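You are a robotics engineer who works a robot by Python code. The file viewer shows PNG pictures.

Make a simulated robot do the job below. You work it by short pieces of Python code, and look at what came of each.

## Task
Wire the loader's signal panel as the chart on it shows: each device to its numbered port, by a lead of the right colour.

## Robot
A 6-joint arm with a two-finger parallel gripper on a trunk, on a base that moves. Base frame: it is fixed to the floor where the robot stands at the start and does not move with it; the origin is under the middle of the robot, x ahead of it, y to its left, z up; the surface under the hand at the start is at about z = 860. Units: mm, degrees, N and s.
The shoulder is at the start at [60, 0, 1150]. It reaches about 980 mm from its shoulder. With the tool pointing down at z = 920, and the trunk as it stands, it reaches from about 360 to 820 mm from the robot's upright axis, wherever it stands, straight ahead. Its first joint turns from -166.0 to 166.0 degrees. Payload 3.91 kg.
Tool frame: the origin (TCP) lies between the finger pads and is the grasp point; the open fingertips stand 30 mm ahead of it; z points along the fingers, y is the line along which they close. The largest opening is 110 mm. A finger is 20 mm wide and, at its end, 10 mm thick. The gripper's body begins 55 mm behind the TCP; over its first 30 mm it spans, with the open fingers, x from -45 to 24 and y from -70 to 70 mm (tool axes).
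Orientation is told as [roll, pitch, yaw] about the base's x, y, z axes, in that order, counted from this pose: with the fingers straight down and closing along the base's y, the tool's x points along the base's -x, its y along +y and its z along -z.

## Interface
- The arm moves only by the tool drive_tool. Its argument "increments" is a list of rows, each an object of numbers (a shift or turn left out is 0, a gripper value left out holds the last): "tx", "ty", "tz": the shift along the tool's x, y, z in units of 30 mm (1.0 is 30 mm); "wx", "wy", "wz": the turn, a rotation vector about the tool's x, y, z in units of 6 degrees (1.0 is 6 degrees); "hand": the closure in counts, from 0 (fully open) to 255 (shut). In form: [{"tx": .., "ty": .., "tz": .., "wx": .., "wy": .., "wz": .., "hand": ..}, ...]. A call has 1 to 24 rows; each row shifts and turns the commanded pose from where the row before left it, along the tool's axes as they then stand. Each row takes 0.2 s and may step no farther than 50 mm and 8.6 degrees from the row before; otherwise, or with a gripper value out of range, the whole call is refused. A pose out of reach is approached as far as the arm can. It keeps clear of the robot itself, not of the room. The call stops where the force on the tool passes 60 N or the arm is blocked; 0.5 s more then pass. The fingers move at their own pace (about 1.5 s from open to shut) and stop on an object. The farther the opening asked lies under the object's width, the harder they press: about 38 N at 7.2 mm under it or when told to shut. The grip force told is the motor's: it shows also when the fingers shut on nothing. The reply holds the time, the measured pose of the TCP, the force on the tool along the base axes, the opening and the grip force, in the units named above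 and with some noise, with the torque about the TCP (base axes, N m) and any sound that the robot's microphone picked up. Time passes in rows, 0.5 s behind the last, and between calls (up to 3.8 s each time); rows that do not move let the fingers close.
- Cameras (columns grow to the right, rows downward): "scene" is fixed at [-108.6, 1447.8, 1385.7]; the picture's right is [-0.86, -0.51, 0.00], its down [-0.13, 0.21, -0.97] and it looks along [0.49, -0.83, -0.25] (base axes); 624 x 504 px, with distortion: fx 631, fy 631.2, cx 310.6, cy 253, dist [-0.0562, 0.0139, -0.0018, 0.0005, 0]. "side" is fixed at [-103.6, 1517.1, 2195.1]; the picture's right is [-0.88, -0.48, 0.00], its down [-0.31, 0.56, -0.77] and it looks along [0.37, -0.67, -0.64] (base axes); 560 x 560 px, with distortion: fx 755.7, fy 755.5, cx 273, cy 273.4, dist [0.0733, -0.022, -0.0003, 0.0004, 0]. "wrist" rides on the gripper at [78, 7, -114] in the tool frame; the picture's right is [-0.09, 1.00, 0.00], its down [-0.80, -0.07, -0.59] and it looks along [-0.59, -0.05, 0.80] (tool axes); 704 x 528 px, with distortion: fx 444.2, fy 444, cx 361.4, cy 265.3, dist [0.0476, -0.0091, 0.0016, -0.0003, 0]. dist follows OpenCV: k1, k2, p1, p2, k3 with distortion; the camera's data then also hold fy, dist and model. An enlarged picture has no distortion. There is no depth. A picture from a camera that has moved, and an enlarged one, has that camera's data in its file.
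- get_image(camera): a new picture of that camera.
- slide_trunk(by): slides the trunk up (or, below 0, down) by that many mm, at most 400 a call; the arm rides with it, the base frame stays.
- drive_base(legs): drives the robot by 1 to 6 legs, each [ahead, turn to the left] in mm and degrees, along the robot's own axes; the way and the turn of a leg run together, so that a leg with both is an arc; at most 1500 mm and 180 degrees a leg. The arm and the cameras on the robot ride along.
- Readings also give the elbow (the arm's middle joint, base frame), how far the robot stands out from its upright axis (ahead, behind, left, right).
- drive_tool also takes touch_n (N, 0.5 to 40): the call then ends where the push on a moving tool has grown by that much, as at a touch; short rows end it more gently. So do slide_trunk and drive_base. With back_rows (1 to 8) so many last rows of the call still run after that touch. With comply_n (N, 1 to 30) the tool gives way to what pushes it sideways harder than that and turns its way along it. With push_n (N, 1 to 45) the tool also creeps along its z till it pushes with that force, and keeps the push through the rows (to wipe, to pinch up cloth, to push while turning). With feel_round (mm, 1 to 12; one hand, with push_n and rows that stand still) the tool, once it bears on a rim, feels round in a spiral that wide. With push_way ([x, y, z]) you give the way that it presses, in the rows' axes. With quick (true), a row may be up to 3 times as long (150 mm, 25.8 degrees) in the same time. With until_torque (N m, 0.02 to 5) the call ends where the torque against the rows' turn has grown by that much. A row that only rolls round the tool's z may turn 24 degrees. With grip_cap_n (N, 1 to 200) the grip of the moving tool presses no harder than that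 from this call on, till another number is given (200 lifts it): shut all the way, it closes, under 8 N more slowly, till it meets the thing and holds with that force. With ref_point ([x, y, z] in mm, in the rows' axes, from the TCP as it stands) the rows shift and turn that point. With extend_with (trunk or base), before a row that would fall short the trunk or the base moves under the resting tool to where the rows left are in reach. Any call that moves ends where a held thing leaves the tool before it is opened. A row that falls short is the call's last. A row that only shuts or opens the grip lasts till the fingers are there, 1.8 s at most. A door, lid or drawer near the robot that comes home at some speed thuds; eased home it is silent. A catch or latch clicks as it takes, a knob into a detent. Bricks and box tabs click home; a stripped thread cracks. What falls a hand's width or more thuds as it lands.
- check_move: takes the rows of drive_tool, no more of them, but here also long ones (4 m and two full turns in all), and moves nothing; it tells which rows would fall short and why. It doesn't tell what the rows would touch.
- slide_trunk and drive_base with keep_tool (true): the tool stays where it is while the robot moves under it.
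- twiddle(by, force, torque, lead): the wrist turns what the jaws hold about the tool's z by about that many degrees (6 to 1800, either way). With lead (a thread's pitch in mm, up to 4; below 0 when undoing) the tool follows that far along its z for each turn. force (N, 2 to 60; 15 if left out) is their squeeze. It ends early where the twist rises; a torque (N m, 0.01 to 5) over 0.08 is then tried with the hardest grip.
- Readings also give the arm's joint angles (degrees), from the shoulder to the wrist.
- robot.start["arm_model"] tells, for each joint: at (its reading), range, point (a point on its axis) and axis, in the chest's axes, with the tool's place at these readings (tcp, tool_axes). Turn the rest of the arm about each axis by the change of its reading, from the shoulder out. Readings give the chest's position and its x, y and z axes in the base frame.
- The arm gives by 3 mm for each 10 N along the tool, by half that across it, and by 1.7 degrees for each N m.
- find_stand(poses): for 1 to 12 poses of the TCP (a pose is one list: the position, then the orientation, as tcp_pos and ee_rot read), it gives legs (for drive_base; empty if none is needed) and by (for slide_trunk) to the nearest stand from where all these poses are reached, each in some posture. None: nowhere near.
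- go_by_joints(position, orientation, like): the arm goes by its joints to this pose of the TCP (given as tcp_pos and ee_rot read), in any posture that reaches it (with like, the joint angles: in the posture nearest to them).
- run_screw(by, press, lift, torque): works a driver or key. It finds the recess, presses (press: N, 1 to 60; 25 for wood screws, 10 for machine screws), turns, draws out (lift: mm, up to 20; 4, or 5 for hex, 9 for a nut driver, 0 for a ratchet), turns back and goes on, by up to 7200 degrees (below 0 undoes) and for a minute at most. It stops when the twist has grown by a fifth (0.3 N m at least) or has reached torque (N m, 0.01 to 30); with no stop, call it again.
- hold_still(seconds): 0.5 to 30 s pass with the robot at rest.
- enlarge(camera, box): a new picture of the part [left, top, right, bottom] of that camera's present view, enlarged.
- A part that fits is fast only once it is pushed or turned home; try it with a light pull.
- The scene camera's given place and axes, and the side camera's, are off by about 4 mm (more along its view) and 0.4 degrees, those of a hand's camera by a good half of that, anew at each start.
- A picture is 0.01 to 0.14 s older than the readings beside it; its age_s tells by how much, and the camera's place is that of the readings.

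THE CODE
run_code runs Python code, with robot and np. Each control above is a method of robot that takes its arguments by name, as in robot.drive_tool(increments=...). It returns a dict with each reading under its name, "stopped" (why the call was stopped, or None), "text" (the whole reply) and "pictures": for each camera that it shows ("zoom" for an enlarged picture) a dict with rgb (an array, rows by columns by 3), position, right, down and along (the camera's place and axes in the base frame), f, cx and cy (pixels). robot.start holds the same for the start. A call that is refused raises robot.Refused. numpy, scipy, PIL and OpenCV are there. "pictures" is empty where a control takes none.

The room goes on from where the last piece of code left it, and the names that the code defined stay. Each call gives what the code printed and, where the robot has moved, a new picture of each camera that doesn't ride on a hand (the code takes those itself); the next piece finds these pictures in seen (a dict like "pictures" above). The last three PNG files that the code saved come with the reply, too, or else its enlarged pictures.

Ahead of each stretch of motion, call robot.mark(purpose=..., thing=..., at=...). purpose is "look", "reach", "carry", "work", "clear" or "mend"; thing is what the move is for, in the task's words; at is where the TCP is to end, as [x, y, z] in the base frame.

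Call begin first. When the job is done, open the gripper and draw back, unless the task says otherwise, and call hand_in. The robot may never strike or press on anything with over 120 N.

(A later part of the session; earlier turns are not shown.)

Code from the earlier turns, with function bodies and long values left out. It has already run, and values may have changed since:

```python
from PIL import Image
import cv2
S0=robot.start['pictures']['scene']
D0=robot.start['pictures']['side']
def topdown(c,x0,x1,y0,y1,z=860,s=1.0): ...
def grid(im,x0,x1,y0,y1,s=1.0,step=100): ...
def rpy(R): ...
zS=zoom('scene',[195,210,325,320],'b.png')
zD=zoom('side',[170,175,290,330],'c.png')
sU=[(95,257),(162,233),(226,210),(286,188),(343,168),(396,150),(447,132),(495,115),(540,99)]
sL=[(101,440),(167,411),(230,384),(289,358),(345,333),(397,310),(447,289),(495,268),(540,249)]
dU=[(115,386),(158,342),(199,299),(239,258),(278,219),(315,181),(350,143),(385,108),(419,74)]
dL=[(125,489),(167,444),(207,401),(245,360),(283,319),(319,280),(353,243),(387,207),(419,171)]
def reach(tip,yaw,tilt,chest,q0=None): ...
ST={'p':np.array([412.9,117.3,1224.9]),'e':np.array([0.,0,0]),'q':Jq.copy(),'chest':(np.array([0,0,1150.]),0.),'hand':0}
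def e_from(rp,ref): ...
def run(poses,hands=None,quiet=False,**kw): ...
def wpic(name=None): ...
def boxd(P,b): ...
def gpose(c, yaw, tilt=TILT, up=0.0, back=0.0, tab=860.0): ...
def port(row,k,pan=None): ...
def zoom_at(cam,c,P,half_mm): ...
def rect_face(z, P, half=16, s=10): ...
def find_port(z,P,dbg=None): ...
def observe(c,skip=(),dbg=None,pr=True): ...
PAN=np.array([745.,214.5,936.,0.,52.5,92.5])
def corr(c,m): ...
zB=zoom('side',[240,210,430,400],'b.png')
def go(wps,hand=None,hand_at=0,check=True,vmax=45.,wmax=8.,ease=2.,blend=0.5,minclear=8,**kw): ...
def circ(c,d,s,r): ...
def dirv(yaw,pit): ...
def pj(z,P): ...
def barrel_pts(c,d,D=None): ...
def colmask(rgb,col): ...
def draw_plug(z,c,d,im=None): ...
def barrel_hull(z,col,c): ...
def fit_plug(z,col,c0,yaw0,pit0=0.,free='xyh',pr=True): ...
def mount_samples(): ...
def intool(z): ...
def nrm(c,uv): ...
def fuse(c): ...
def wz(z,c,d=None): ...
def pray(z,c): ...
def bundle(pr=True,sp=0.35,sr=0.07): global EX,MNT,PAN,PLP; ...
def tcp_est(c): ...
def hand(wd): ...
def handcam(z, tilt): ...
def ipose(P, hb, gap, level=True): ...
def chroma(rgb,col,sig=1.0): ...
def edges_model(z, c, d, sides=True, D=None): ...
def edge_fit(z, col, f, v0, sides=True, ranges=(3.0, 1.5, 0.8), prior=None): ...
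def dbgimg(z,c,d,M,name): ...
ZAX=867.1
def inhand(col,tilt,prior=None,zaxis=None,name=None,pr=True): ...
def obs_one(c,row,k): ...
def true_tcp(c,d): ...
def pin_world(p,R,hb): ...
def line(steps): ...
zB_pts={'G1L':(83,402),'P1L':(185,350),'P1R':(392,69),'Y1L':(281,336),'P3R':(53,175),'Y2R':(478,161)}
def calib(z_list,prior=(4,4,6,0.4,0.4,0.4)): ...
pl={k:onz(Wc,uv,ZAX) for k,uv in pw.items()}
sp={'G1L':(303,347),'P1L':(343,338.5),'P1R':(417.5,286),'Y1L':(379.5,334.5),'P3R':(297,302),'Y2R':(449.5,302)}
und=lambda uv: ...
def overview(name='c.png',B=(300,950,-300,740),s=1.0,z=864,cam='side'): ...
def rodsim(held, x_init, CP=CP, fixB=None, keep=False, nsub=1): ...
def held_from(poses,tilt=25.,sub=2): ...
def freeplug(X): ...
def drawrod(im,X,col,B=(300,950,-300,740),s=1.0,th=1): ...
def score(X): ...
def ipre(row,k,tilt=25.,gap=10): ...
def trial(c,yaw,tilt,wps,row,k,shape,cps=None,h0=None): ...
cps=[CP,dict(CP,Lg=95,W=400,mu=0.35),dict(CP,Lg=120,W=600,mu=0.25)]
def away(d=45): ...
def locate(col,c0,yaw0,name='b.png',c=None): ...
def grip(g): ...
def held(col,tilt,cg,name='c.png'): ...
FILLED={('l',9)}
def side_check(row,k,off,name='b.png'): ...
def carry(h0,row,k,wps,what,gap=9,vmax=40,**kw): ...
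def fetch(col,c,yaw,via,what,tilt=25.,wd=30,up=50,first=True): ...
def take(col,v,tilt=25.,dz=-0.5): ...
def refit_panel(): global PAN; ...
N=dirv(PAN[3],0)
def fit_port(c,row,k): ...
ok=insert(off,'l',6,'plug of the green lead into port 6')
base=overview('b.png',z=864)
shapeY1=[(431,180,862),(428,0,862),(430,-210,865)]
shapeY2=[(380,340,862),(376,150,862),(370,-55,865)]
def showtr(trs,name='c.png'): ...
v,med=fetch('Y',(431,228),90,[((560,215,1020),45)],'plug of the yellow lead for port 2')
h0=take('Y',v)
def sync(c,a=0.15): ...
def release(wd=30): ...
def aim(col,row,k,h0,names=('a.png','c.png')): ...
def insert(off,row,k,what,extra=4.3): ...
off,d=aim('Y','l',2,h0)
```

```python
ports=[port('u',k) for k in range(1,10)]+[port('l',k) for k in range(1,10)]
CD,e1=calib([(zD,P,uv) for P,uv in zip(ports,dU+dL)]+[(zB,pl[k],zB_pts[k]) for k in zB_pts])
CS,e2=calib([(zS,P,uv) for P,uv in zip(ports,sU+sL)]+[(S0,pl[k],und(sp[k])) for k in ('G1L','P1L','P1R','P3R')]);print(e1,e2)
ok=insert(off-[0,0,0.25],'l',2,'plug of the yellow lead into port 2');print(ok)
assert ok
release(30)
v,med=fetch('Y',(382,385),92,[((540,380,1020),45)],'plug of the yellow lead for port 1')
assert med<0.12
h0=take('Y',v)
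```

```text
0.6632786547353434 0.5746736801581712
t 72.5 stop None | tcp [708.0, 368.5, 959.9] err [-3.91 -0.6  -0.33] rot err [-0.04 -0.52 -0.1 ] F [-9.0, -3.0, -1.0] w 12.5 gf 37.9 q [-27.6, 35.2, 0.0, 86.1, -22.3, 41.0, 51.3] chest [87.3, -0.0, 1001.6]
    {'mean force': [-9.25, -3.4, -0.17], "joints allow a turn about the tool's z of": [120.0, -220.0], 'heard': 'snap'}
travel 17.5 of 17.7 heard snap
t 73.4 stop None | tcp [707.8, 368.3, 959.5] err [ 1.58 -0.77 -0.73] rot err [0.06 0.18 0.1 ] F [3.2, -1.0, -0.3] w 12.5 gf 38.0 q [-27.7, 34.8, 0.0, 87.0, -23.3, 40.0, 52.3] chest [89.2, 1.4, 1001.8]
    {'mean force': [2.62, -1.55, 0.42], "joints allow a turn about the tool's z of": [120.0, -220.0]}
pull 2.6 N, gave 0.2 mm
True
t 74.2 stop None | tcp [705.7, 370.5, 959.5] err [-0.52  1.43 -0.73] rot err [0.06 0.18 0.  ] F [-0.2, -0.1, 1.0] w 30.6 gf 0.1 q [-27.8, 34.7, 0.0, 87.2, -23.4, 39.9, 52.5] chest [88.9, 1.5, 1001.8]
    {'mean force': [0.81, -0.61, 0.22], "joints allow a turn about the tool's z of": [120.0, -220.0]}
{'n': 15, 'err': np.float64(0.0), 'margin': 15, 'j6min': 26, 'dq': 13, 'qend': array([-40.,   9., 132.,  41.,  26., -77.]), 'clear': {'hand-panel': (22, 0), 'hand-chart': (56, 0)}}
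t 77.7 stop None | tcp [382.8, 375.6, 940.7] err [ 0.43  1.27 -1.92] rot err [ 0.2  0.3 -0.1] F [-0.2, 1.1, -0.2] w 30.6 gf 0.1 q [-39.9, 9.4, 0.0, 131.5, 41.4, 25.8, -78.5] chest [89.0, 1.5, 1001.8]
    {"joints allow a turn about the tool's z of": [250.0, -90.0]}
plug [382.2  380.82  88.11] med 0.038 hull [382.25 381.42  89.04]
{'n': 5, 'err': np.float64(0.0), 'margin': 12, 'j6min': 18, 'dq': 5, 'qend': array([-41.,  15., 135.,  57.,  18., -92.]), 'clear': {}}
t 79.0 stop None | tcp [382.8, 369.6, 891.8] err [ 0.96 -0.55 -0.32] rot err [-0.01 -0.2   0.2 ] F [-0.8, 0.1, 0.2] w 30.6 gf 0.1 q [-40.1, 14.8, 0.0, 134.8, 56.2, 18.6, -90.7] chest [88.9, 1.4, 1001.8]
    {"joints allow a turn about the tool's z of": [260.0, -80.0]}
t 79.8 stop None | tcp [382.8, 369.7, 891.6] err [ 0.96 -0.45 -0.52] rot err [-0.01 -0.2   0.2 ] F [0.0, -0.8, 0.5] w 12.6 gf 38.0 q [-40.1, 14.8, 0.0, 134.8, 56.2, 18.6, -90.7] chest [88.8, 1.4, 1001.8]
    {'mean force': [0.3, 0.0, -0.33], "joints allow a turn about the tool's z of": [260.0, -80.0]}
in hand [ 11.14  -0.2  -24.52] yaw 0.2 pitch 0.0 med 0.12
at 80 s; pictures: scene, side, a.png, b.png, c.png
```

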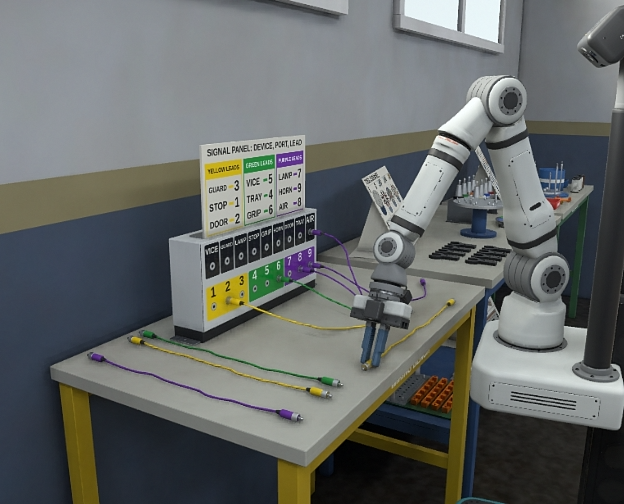

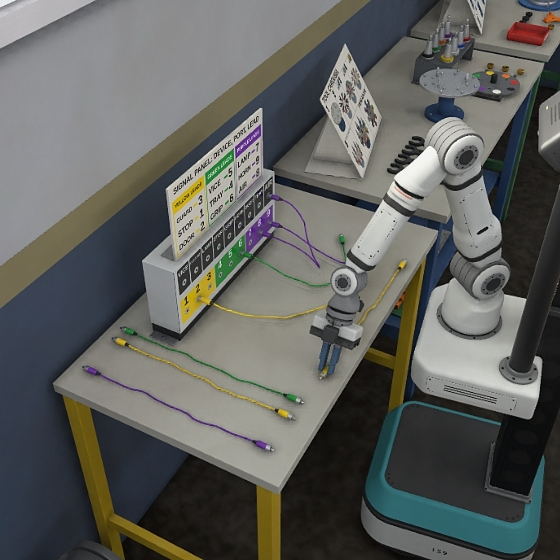

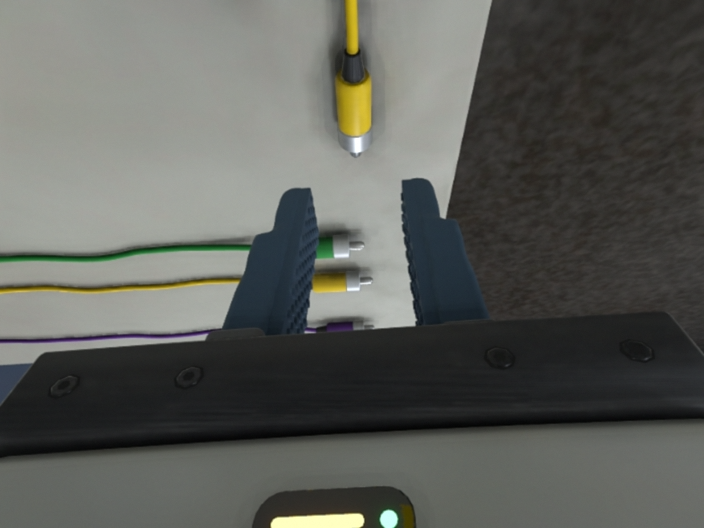

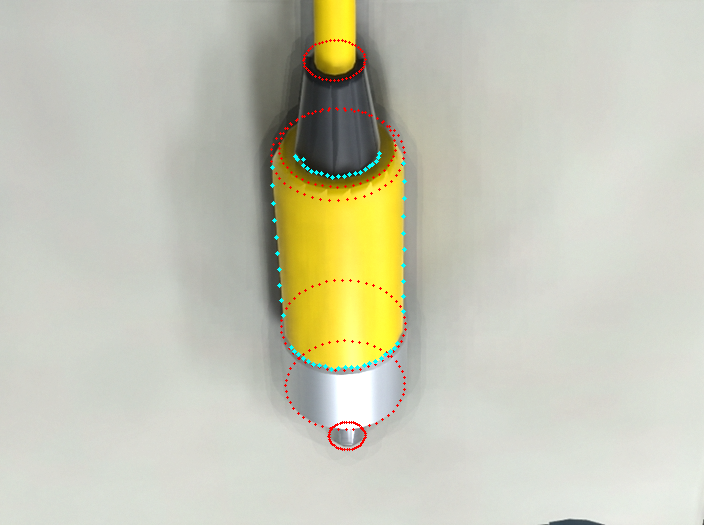

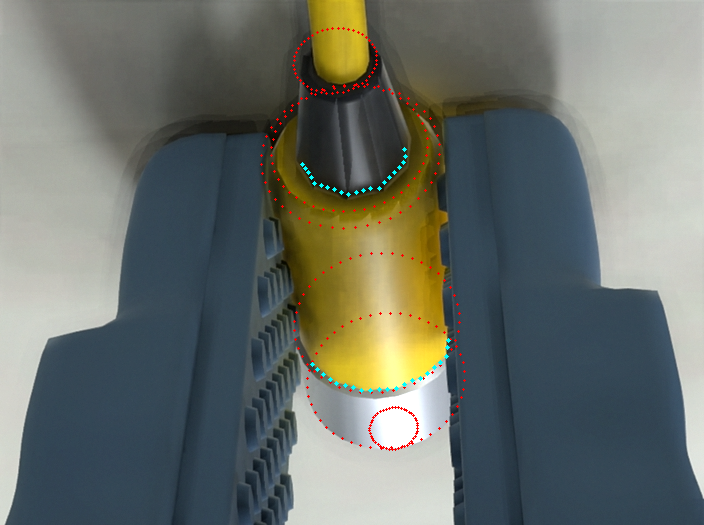

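```python
r=carry(h0,'l',1,[((392,400,950),85),((490,505,985),65),((610,480,990),25)],'plug of the yellow lead into port 1',gap=10)
off,d=aim('Y','l',1,h0);side_check('l',1,off)
```

```text
{'n': 17, 'err': np.float64(0.0), 'margin': 13, 'j6min': 19, 'dq': 14, 'qend': array([-33.,  37.,  82., -24.,  44.,  57.]), 'clear': {'hand-panel': (36, 16)}}
t 83.8 stop None | tcp [689.9, 421.1, 960.3] err [ 0.3  -0.43  0.13] rot err [0.05 0.   0.1 ] F [1.1, 0.1, 0.4] w 12.6 gf 37.7 q [-32.6, 37.3, 0.0, 82.5, -24.1, 43.4, 56.9] chest [88.9, 1.5, 1001.8]
    {"joints allow a turn about the tool's z of": [110.0, -230.0]}
in hand [ 11.08  -0.06 -24.61] yaw 0.3 pitch 1.0 med 0.06
ports seen [(1, [0.1, -0.3], 0.91), (3, [0.5, 0.0], 0.97)]
pin - port [-10.15  -0.23   0.7 ] axis yaw 0.2 pitch 0.5 err [-0.18 -0.31  0.47]
at 84 s; pictures: scene, side, a.png, c.png, b.png
```

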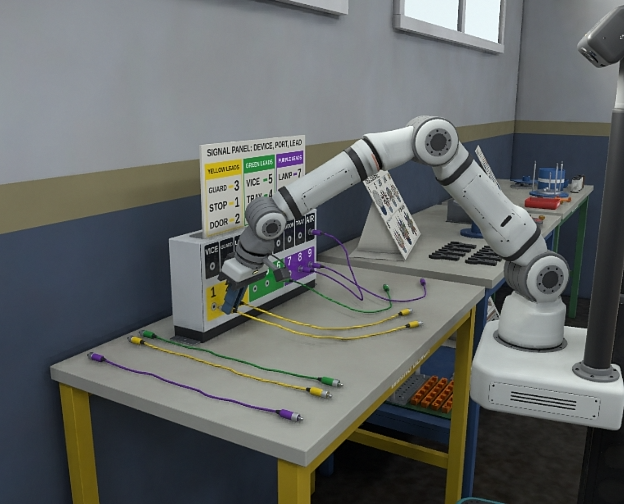

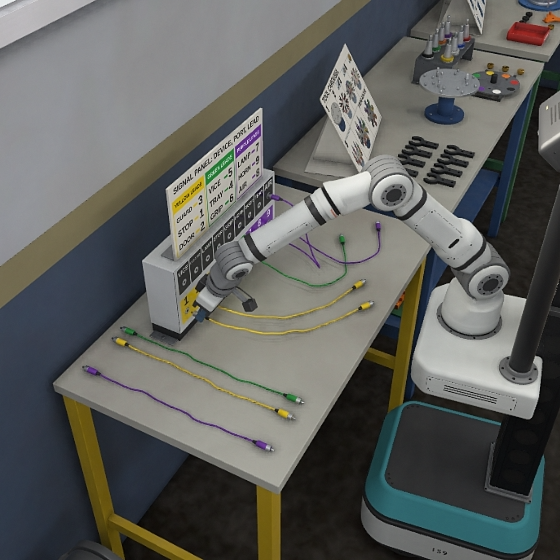

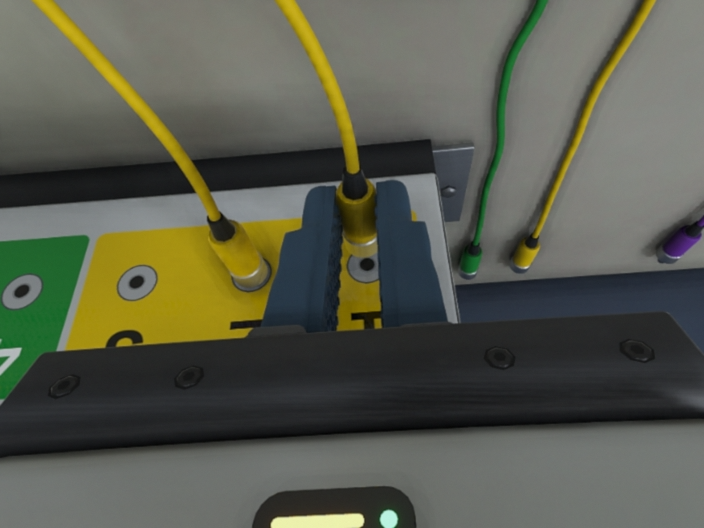

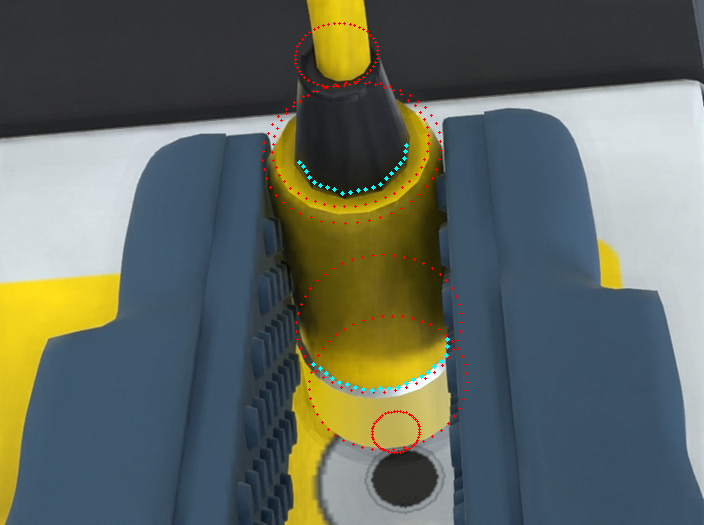

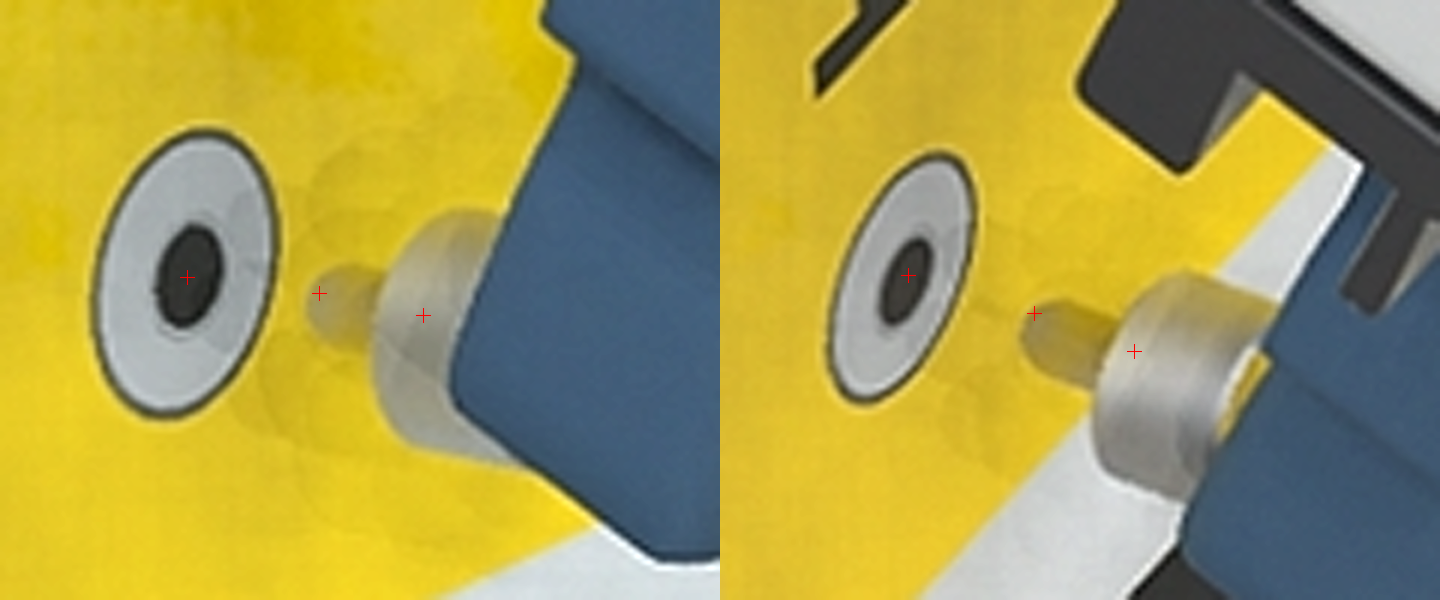

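```python
ok=insert(np.array([-9.6,-0.2,0.15]),'l',1,'plug of the yellow lead into port 1');print(ok)
base=overview('b.png',z=864)
overview('a.png',B=(330,560,440,700),s=3,z=867)
shapeG2=[(500,499,862),(700,498,862),(852,497,865)];shapeY3=[(500,548,862),(700,542,862),(850,539,865)]
showtr([[trial((408,496),180,25,[((385,496,970),178),((290,480,1130),140),((380,370,1170),70),((560,260,1080),15)],'l',5,shapeG2,cps=cps)],
 [trial((408,496),180,25,[((385,496,980),175),((370,470,1220),120),((450,350,1220),50),((590,250,1080),10)],'l',5,shapeG2,cps=cps)],
 [trial((405,547),180,25,[((385,547,970),178),((290,530,1130),140),((380,430,1170),70),((560,350,1080),15)],'l',3,shapeY3,cps=cps)],
 [trial((405,547),180,25,[((385,547,980),175),((370,520,1220),120),((450,420,1220),50),((590,340,1080),10)],'l',3,shapeY3,cps=cps)]])
```

```text
t 86.0 stop None | tcp [709.4, 420.9, 961.6] err [-4.07 -0.64  1.29] rot err [ 0.14 -0.4  -0.22] F [-10.4, -1.0, 0.0] w 12.6 gf 38.1 q [-31.4, 39.8, 0.0, 77.9, -22.5, 45.5, 53.9] chest [87.0, 1.0, 1000.3]
    {'mean force': [-10.34, -0.97, 0.27], "joints allow a turn about the tool's z of": [110.0, -220.0], 'heard': 'snap'}
travel 19.9 of 19.6 heard snap
t 86.9 stop None | tcp [709.1, 420.7, 961.2] err [ 1.78 -0.81  0.89] rot err [ 0.04  0.3  -0.02] F [2.9, 1.9, -1.3] w 12.6 gf 37.7 q [-31.5, 39.2, 0.0, 79.0, -23.3, 44.5, 54.7] chest [88.8, 1.0, 1001.9]
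    {'mean force': [2.69, 1.52, -2.1], "joints allow a turn about the tool's z of": [110.0, -220.0]}
pull 2.7 N, gave 0.3 mm
True
[(array([575., 443., 866.]), 37), (array([581., 453., 866.]), 37), (array([566., 432., 866.]), 39)] {'n': 31, 'err': np.float64(0.0), 'margin': 31, 'j6min': 28, 'dq': 9, 'clear': {'hand-panel': (34, 30)}}
[(array([579., 428., 866.]), 32), (array([586., 436., 866.]), 37), (array([571., 418., 866.]), 35)] {'n': 32, 'err': np.float64(0.0), 'margin': 34, 'j6min': 28, 'dq': 9, 'clear': {'hand-panel': (34, 31)}}
[(array([581., 496., 866.]), 23), (array([587., 504., 866.]), 26), (array([570., 494., 866.]), 29)] {'n': 31, 'err': np.float64(0.0), 'margin': 38, 'j6min': 35, 'dq': 9, 'clear': {'hand-panel': (35, 30)}}
[(array([588., 484., 866.]), 19), (array([594., 490., 866.]), 26), (array([576., 488., 866.]), 27)] {'n': 31, 'err': np.float64(0.0), 'margin': 33, 'j6min': 35, 'dq': 9, 'clear': {'hand-panel': (35, 30)}}
   regrasp [575. 443. 866.] 37 (array([-37.68,  30.23, 107.77, -13.85,  17.83,  22.27]), np.float64(0.0), 39)
   regrasp [579. 428. 866.] 32 (array([-37.14,  29.55, 109.01, -19.79,  18.14,  32.03]), np.float64(0.0), 38)
   regrasp [581. 496. 866.] 23 (array([-43.29,  36.01,  96.94, -26.81,  27.57,  51.37]), np.float64(0.0), 50)
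   regrasp [588. 484. 866.] 19 (array([-42.58,  35.82,  97.29, -28.7 ,  28.54,  56.06]), np.float64(0.0), 50)
at 87 s; pictures: scene, side, b.png, a.png, c.png
```

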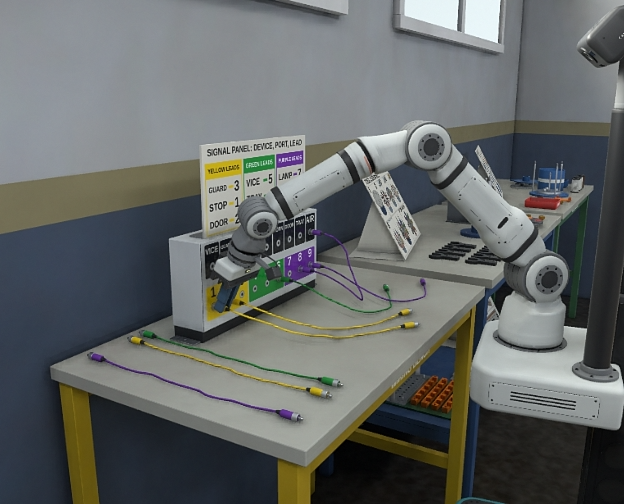

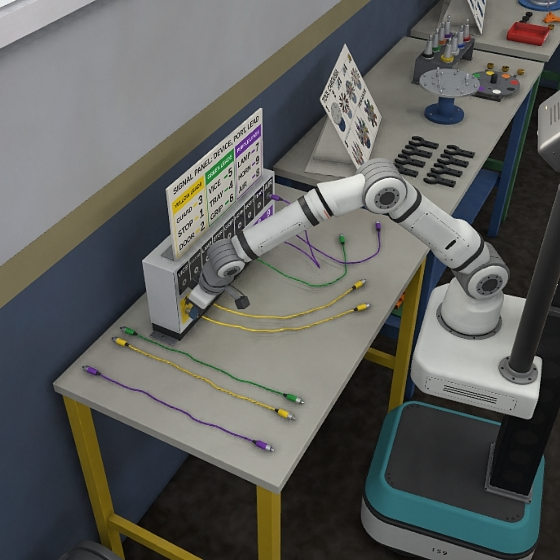

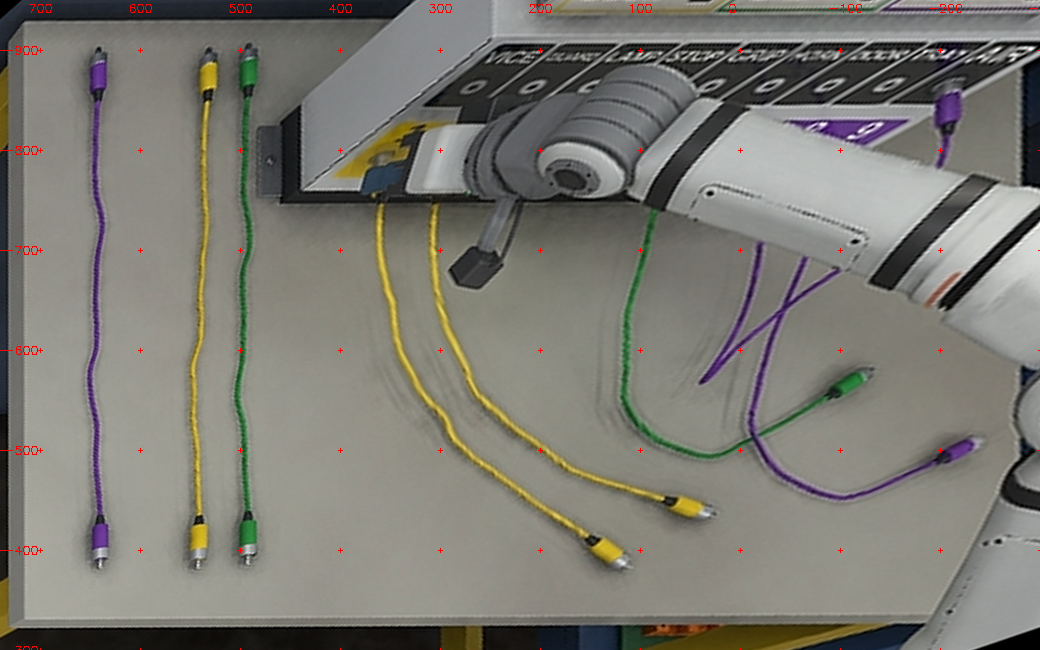

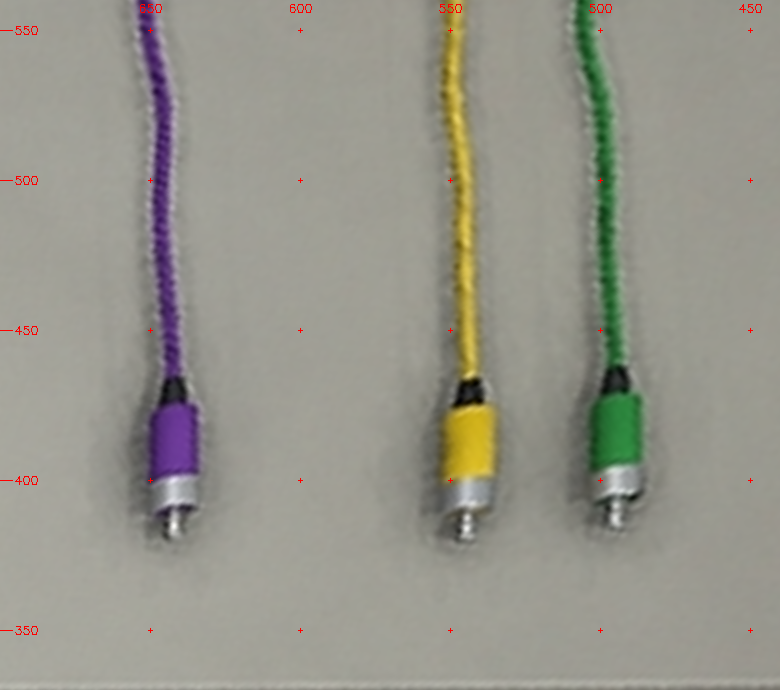

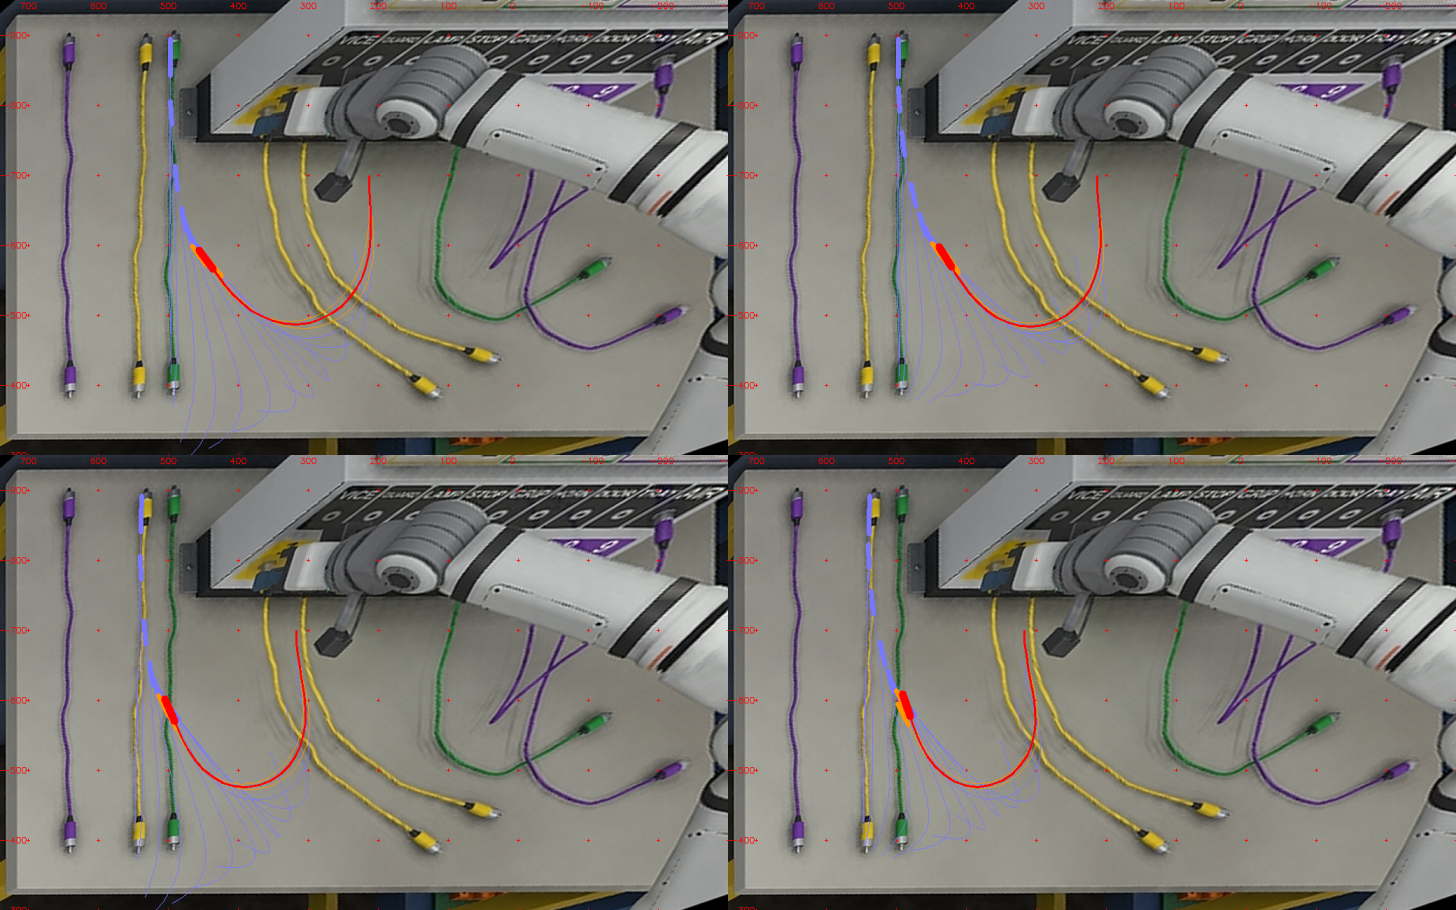

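```python
wpsG2=[((395,496,975),175),((350,495,1130),130),((430,410,1160),60),((580,280,1070),10)]
o=trial((416,495),180,25,wpsG2,'l',5,shapeG2,cps=cps)
release(30)
v,med=fetch('G',(416,495),180,[((590,460,1040),65),((470,492,1000),150)],'plug of the green lead for port 5')
assert med<0.12
v[2]=v[2]%360
h0=take('G',v)
```

```text
[(array([640., 459., 866.]), 26), (array([647., 467., 866.]), 27), (array([629., 448., 866.]), 26)] {'n': 30, 'err': np.float64(0.0), 'margin': 35, 'j6min': 28, 'dq': 9, 'clear': {'hand-panel': (34, 29)}}
t 88.5 stop None | tcp [709.2, 420.8, 962.0] err [ 1.88 -0.71  1.69] rot err [ 0.04  0.3  -0.02] F [-0.6, 0.3, -0.3] w 30.4 gf 0.0 q [-31.4, 39.3, 0.0, 78.8, -23.1, 44.6, 54.5] chest [87.4, 1.3, 1001.0]
    {'mean force': [0.14, 0.65, -0.41], "joints allow a turn about the tool's z of": [110.0, -220.0]}
{'n': 26, 'err': np.float64(0.0), 'margin': 36, 'j6min': 40, 'dq': 11, 'qend': array([ -44.,   38.,   85.,   20.,   74., -136.]), 'clear': {'hand-panel': (22, 0), 'hand-chart': (56, 0)}}
t 91.7 stop None | tcp [561.1, 469.8, 1037.0] err [0.81 0.21 0.  ] rot err [0.15 0.   0.  ] F [0.3, -0.5, 0.6] w 30.4 gf 0.1 q [-33.1, 24.8, 0.0, 90.7, 23.0, 48.1, -56.4] chest [87.2, 1.2, 1001.0]
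    {"joints allow a turn about the tool's z of": [220.0, -110.0]}
t 94.8 stop None | tcp [428.1, 494.5, 943.4] err [ 1.42 -0.5   0.78] rot err [ 0.2 -0.1 -0.1] F [0.2, -0.2, 0.0] w 30.4 gf 0.1 q [-43.5, 37.7, 0.0, 84.6, 20.4, 74.3, -135.8] chest [87.4, 1.1, 1001.0]
    {"joints allow a turn about the tool's z of": [300.0, -30.0]}
plug [413.65 493.52 180.01] med 0.054 hull [413.38 493.52 180.03]
{'n': 5, 'err': np.float64(0.0), 'margin': 34, 'j6min': 69, 'dq': 2, 'qend': array([ -44.,   41.,   87.,   21.,   69., -138.]), 'clear': {}}
t 96.1 stop None | tcp [424.9, 494.7, 890.9] err [ 0.57  1.18 -1.22] rot err [ 0.19 -0.1  -0.1 ] F [1.2, 1.0, 0.5] w 30.4 gf 0.0 q [-43.6, 41.0, 0.0, 87.4, 21.2, 68.5, -137.8] chest [87.4, 1.3, 1001.0]
    {"joints allow a turn about the tool's z of": [310.0, -30.0]}
t 96.8 stop None | tcp [425.2, 494.4, 890.9] err [ 0.87  0.88 -1.22] rot err [ 0.19 -0.1   0.  ] F [-0.9, -0.7, 0.5] w 12.1 gf 38.0 q [-43.6, 41.1, 0.0, 87.4, 21.2, 68.5, -137.8] chest [87.3, 1.2, 1000.9]
    {'mean force': [0.14, -0.5, 0.98], "joints allow a turn about the tool's z of": [310.0, -30.0]}
in hand [  9.92  -0.08 -23.6 ] yaw 0.3 pitch 0.0 med 0.12
at 97 s; pictures: scene, side, a.png, b.png, c.png
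```

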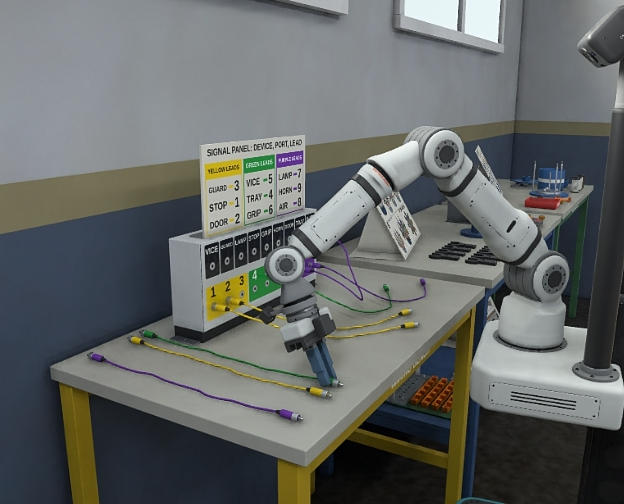

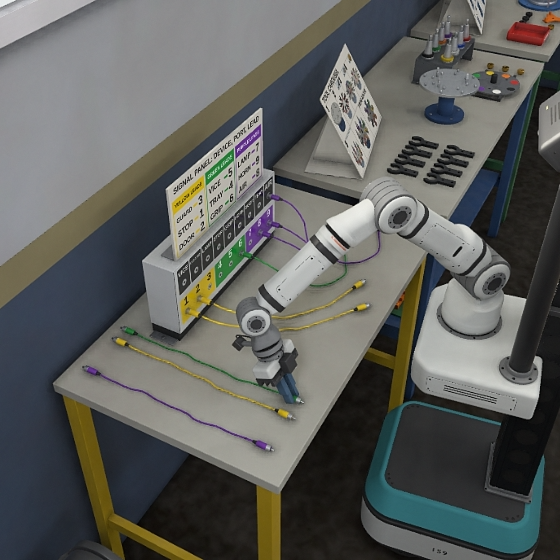

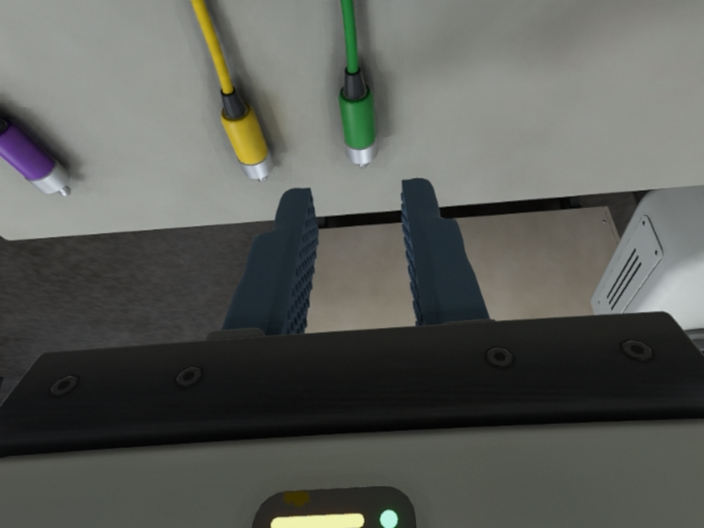

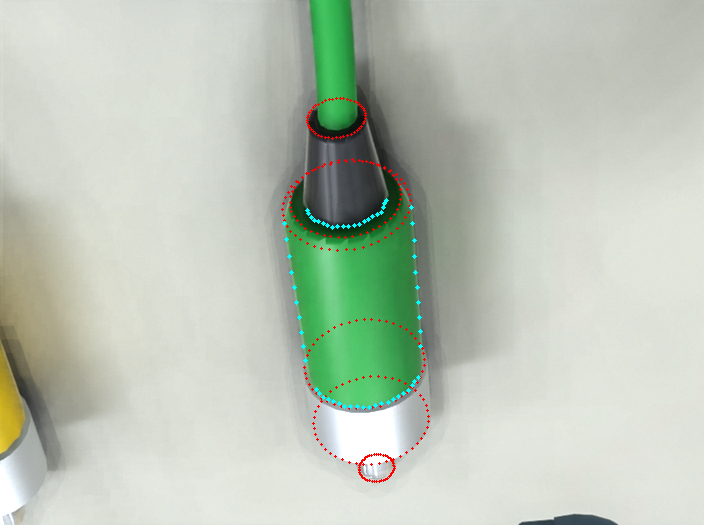

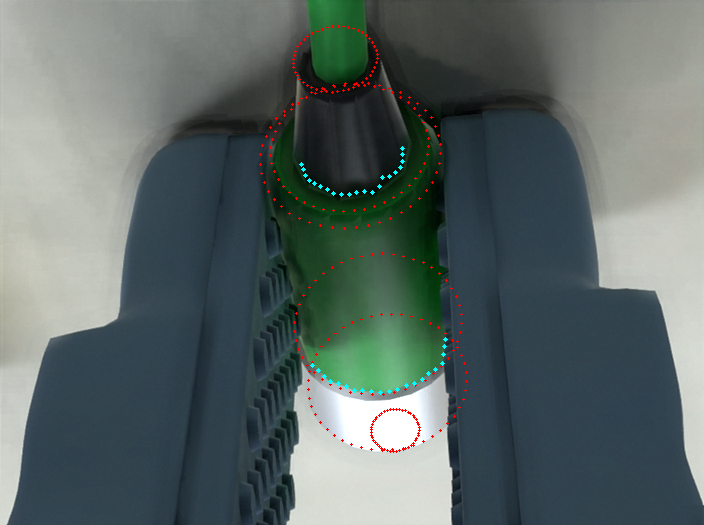

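```python
take.__defaults__=(25.,-0.1)
r=carry(h0,'l',5,wpsG2,'plug of the green lead into port 5',gap=10,vmax=44)
off,d=aim('G','l',5,h0);side_check('l',5,off)
```

```text
{'n': 30, 'err': np.float64(0.0), 'margin': 35, 'j6min': 28, 'dq': 8, 'qend': array([-15.,  23., 107., -21.,  29.,  40.]), 'clear': {'hand-panel': (34, 29)}}
t 100.7 stop None | tcp [392.2, 450.6, 1156.0] err [ 1.16  0.59 -0.05] rot err [ 0.24 -0.2   0.  ] F [-0.1, -0.2, 0.0] w 12.1 gf 37.8 q [-46.9, 2.9, 0.0, 101.6, 14.2, 54.0, -34.2] chest [87.3, 1.3, 1000.9]
    {"joints allow a turn about the tool's z of": [200.0, -130.0]}
t 104.3 stop None | tcp [692.7, 213.7, 959.1] err [ 0.96  0.31 -0.14] rot err [0.25 0.1  0.  ] F [0.5, 0.0, 0.1] w 12.0 gf 38.0 q [-14.4, 23.4, 0.0, 106.5, -20.5, 28.4, 39.5] chest [87.4, 1.3, 1000.9]
    {"joints allow a turn about the tool's z of": [130.0, -210.0]}
in hand [  9.82   0.04 -23.73] yaw 0.8 pitch 0.5 med 0.06
ports seen [(3, [0.5, 0.0], 0.96), (4, [0.3, 0.1], 0.96), (5, [0.1, -0.2], 0.86), (7, [-0.1, 0.0], 0.97)]
pin - port [-8.42  0.94 -0.  ] axis yaw 0.7 pitch -0.1 err [1.47 0.56 0.19]
at 104 s; pictures: scene, side, a.png, c.png, b.png
```

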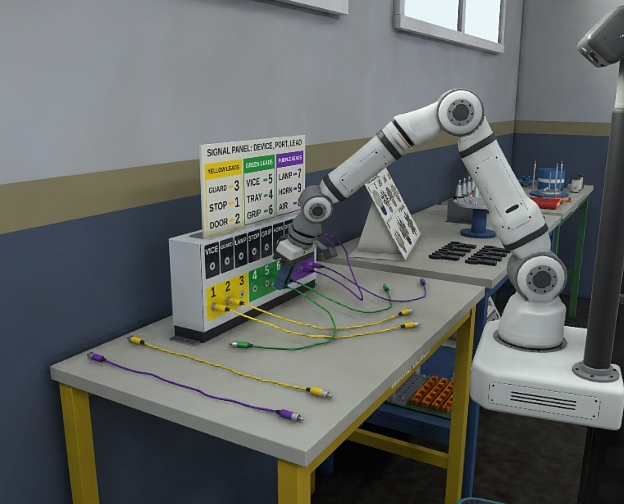

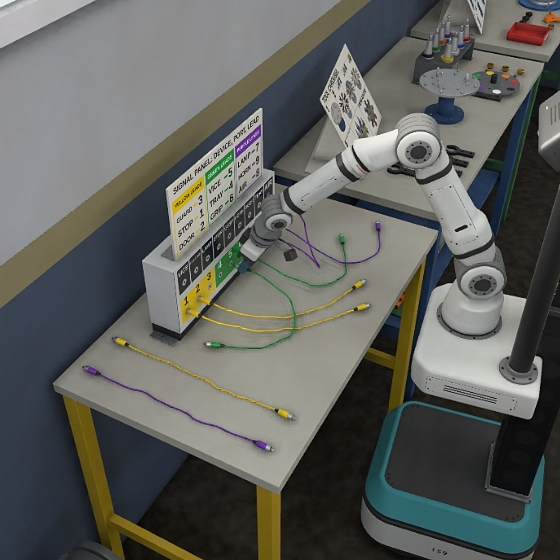

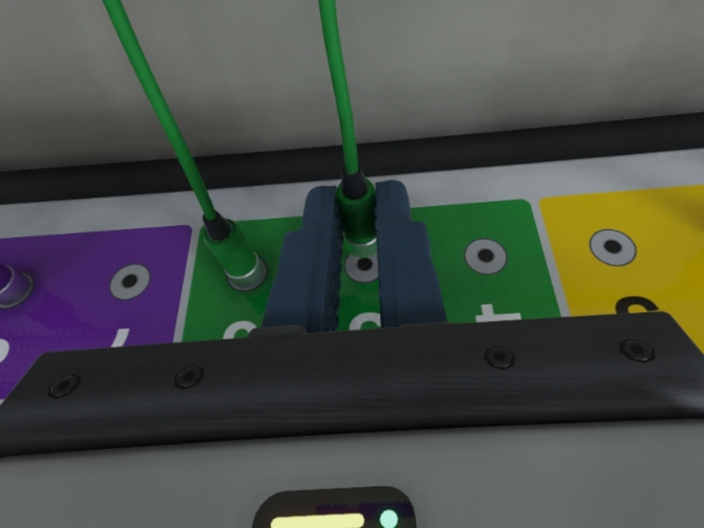

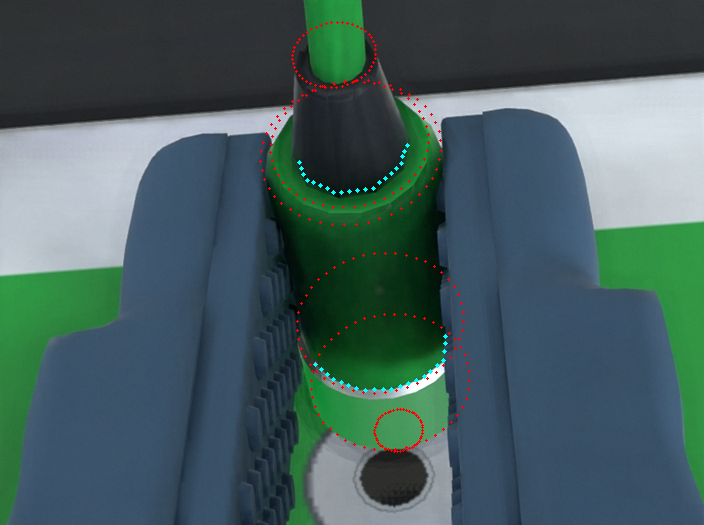

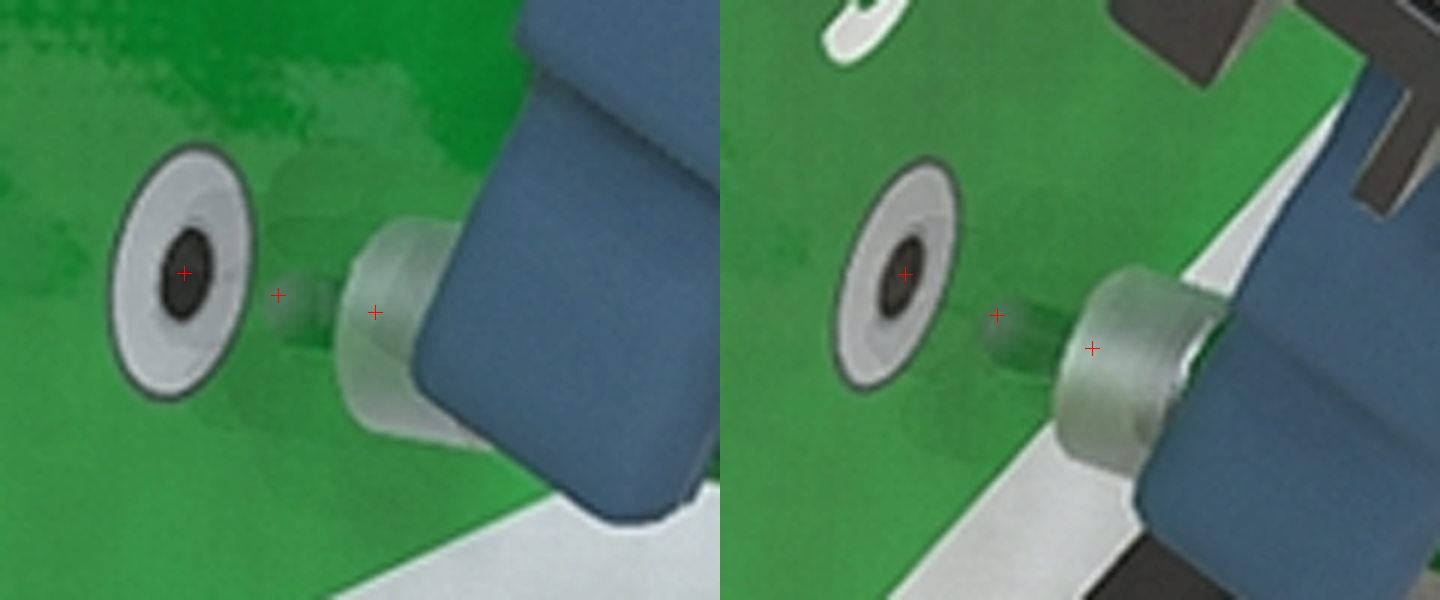

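```python
BIAS=np.array([0.5,0,-0.5])
ok=insert(off+BIAS,'l',5,'plug of the green lead into port 5');print(ok)
def local(c,name='c.png',half=110):
    B=(c[0]-half,c[0]+half,c[1]-half,c[1]+half);ims=[]
    for cam,C,c0 in (('side',CD,D0),('scene',CS,S0)):
        z=corr(zoom_at(cam,corr(c0,C),np.array([c[0],c[1],867.]),half*1.25),C);ims.append(grid(topdown(z,*B,z=ZAX,s=3),*B,s=3,step=50))
    Image.fromarray(np.hstack(ims)).save(name)
base=overview('b.png',z=864);local((630,460))
```

```text
t 106.4 stop None | tcp [712.1, 212.7, 959.7] err [-2.78 -0.19 -0.12] rot err [ 0.2  -0.72 -0.3 ] F [-9.4, -1.2, -1.7] w 12.2 gf 37.8 q [-13.5, 25.6, 0.0, 102.6, -18.3, 30.5, 36.4] chest [87.2, 0.4, 1002.3]
    {'mean force': [-9.32, -1.42, -1.85], "joints allow a turn about the tool's z of": [130.0, -210.0], 'heard': 'snap'}
travel 18.7 of 17.9 heard snap
t 107.3 stop None | tcp [711.7, 212.7, 959.2] err [ 2.53 -0.16 -0.62] rot err [ 0.3   0.18 -0.1 ] F [4.8, -0.5, -1.2] w 12.2 gf 37.6 q [-13.7, 25.1, 0.0, 103.5, -19.7, 29.3, 38.0] chest [87.8, 1.0, 1002.0]
    {'mean force': [4.41, -0.66, -1.07], "joints allow a turn about the tool's z of": [130.0, -210.0]}
pull 4.4 N, gave 0.4 mm
True
at 107 s; pictures: scene, side, b.png, c.png
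```

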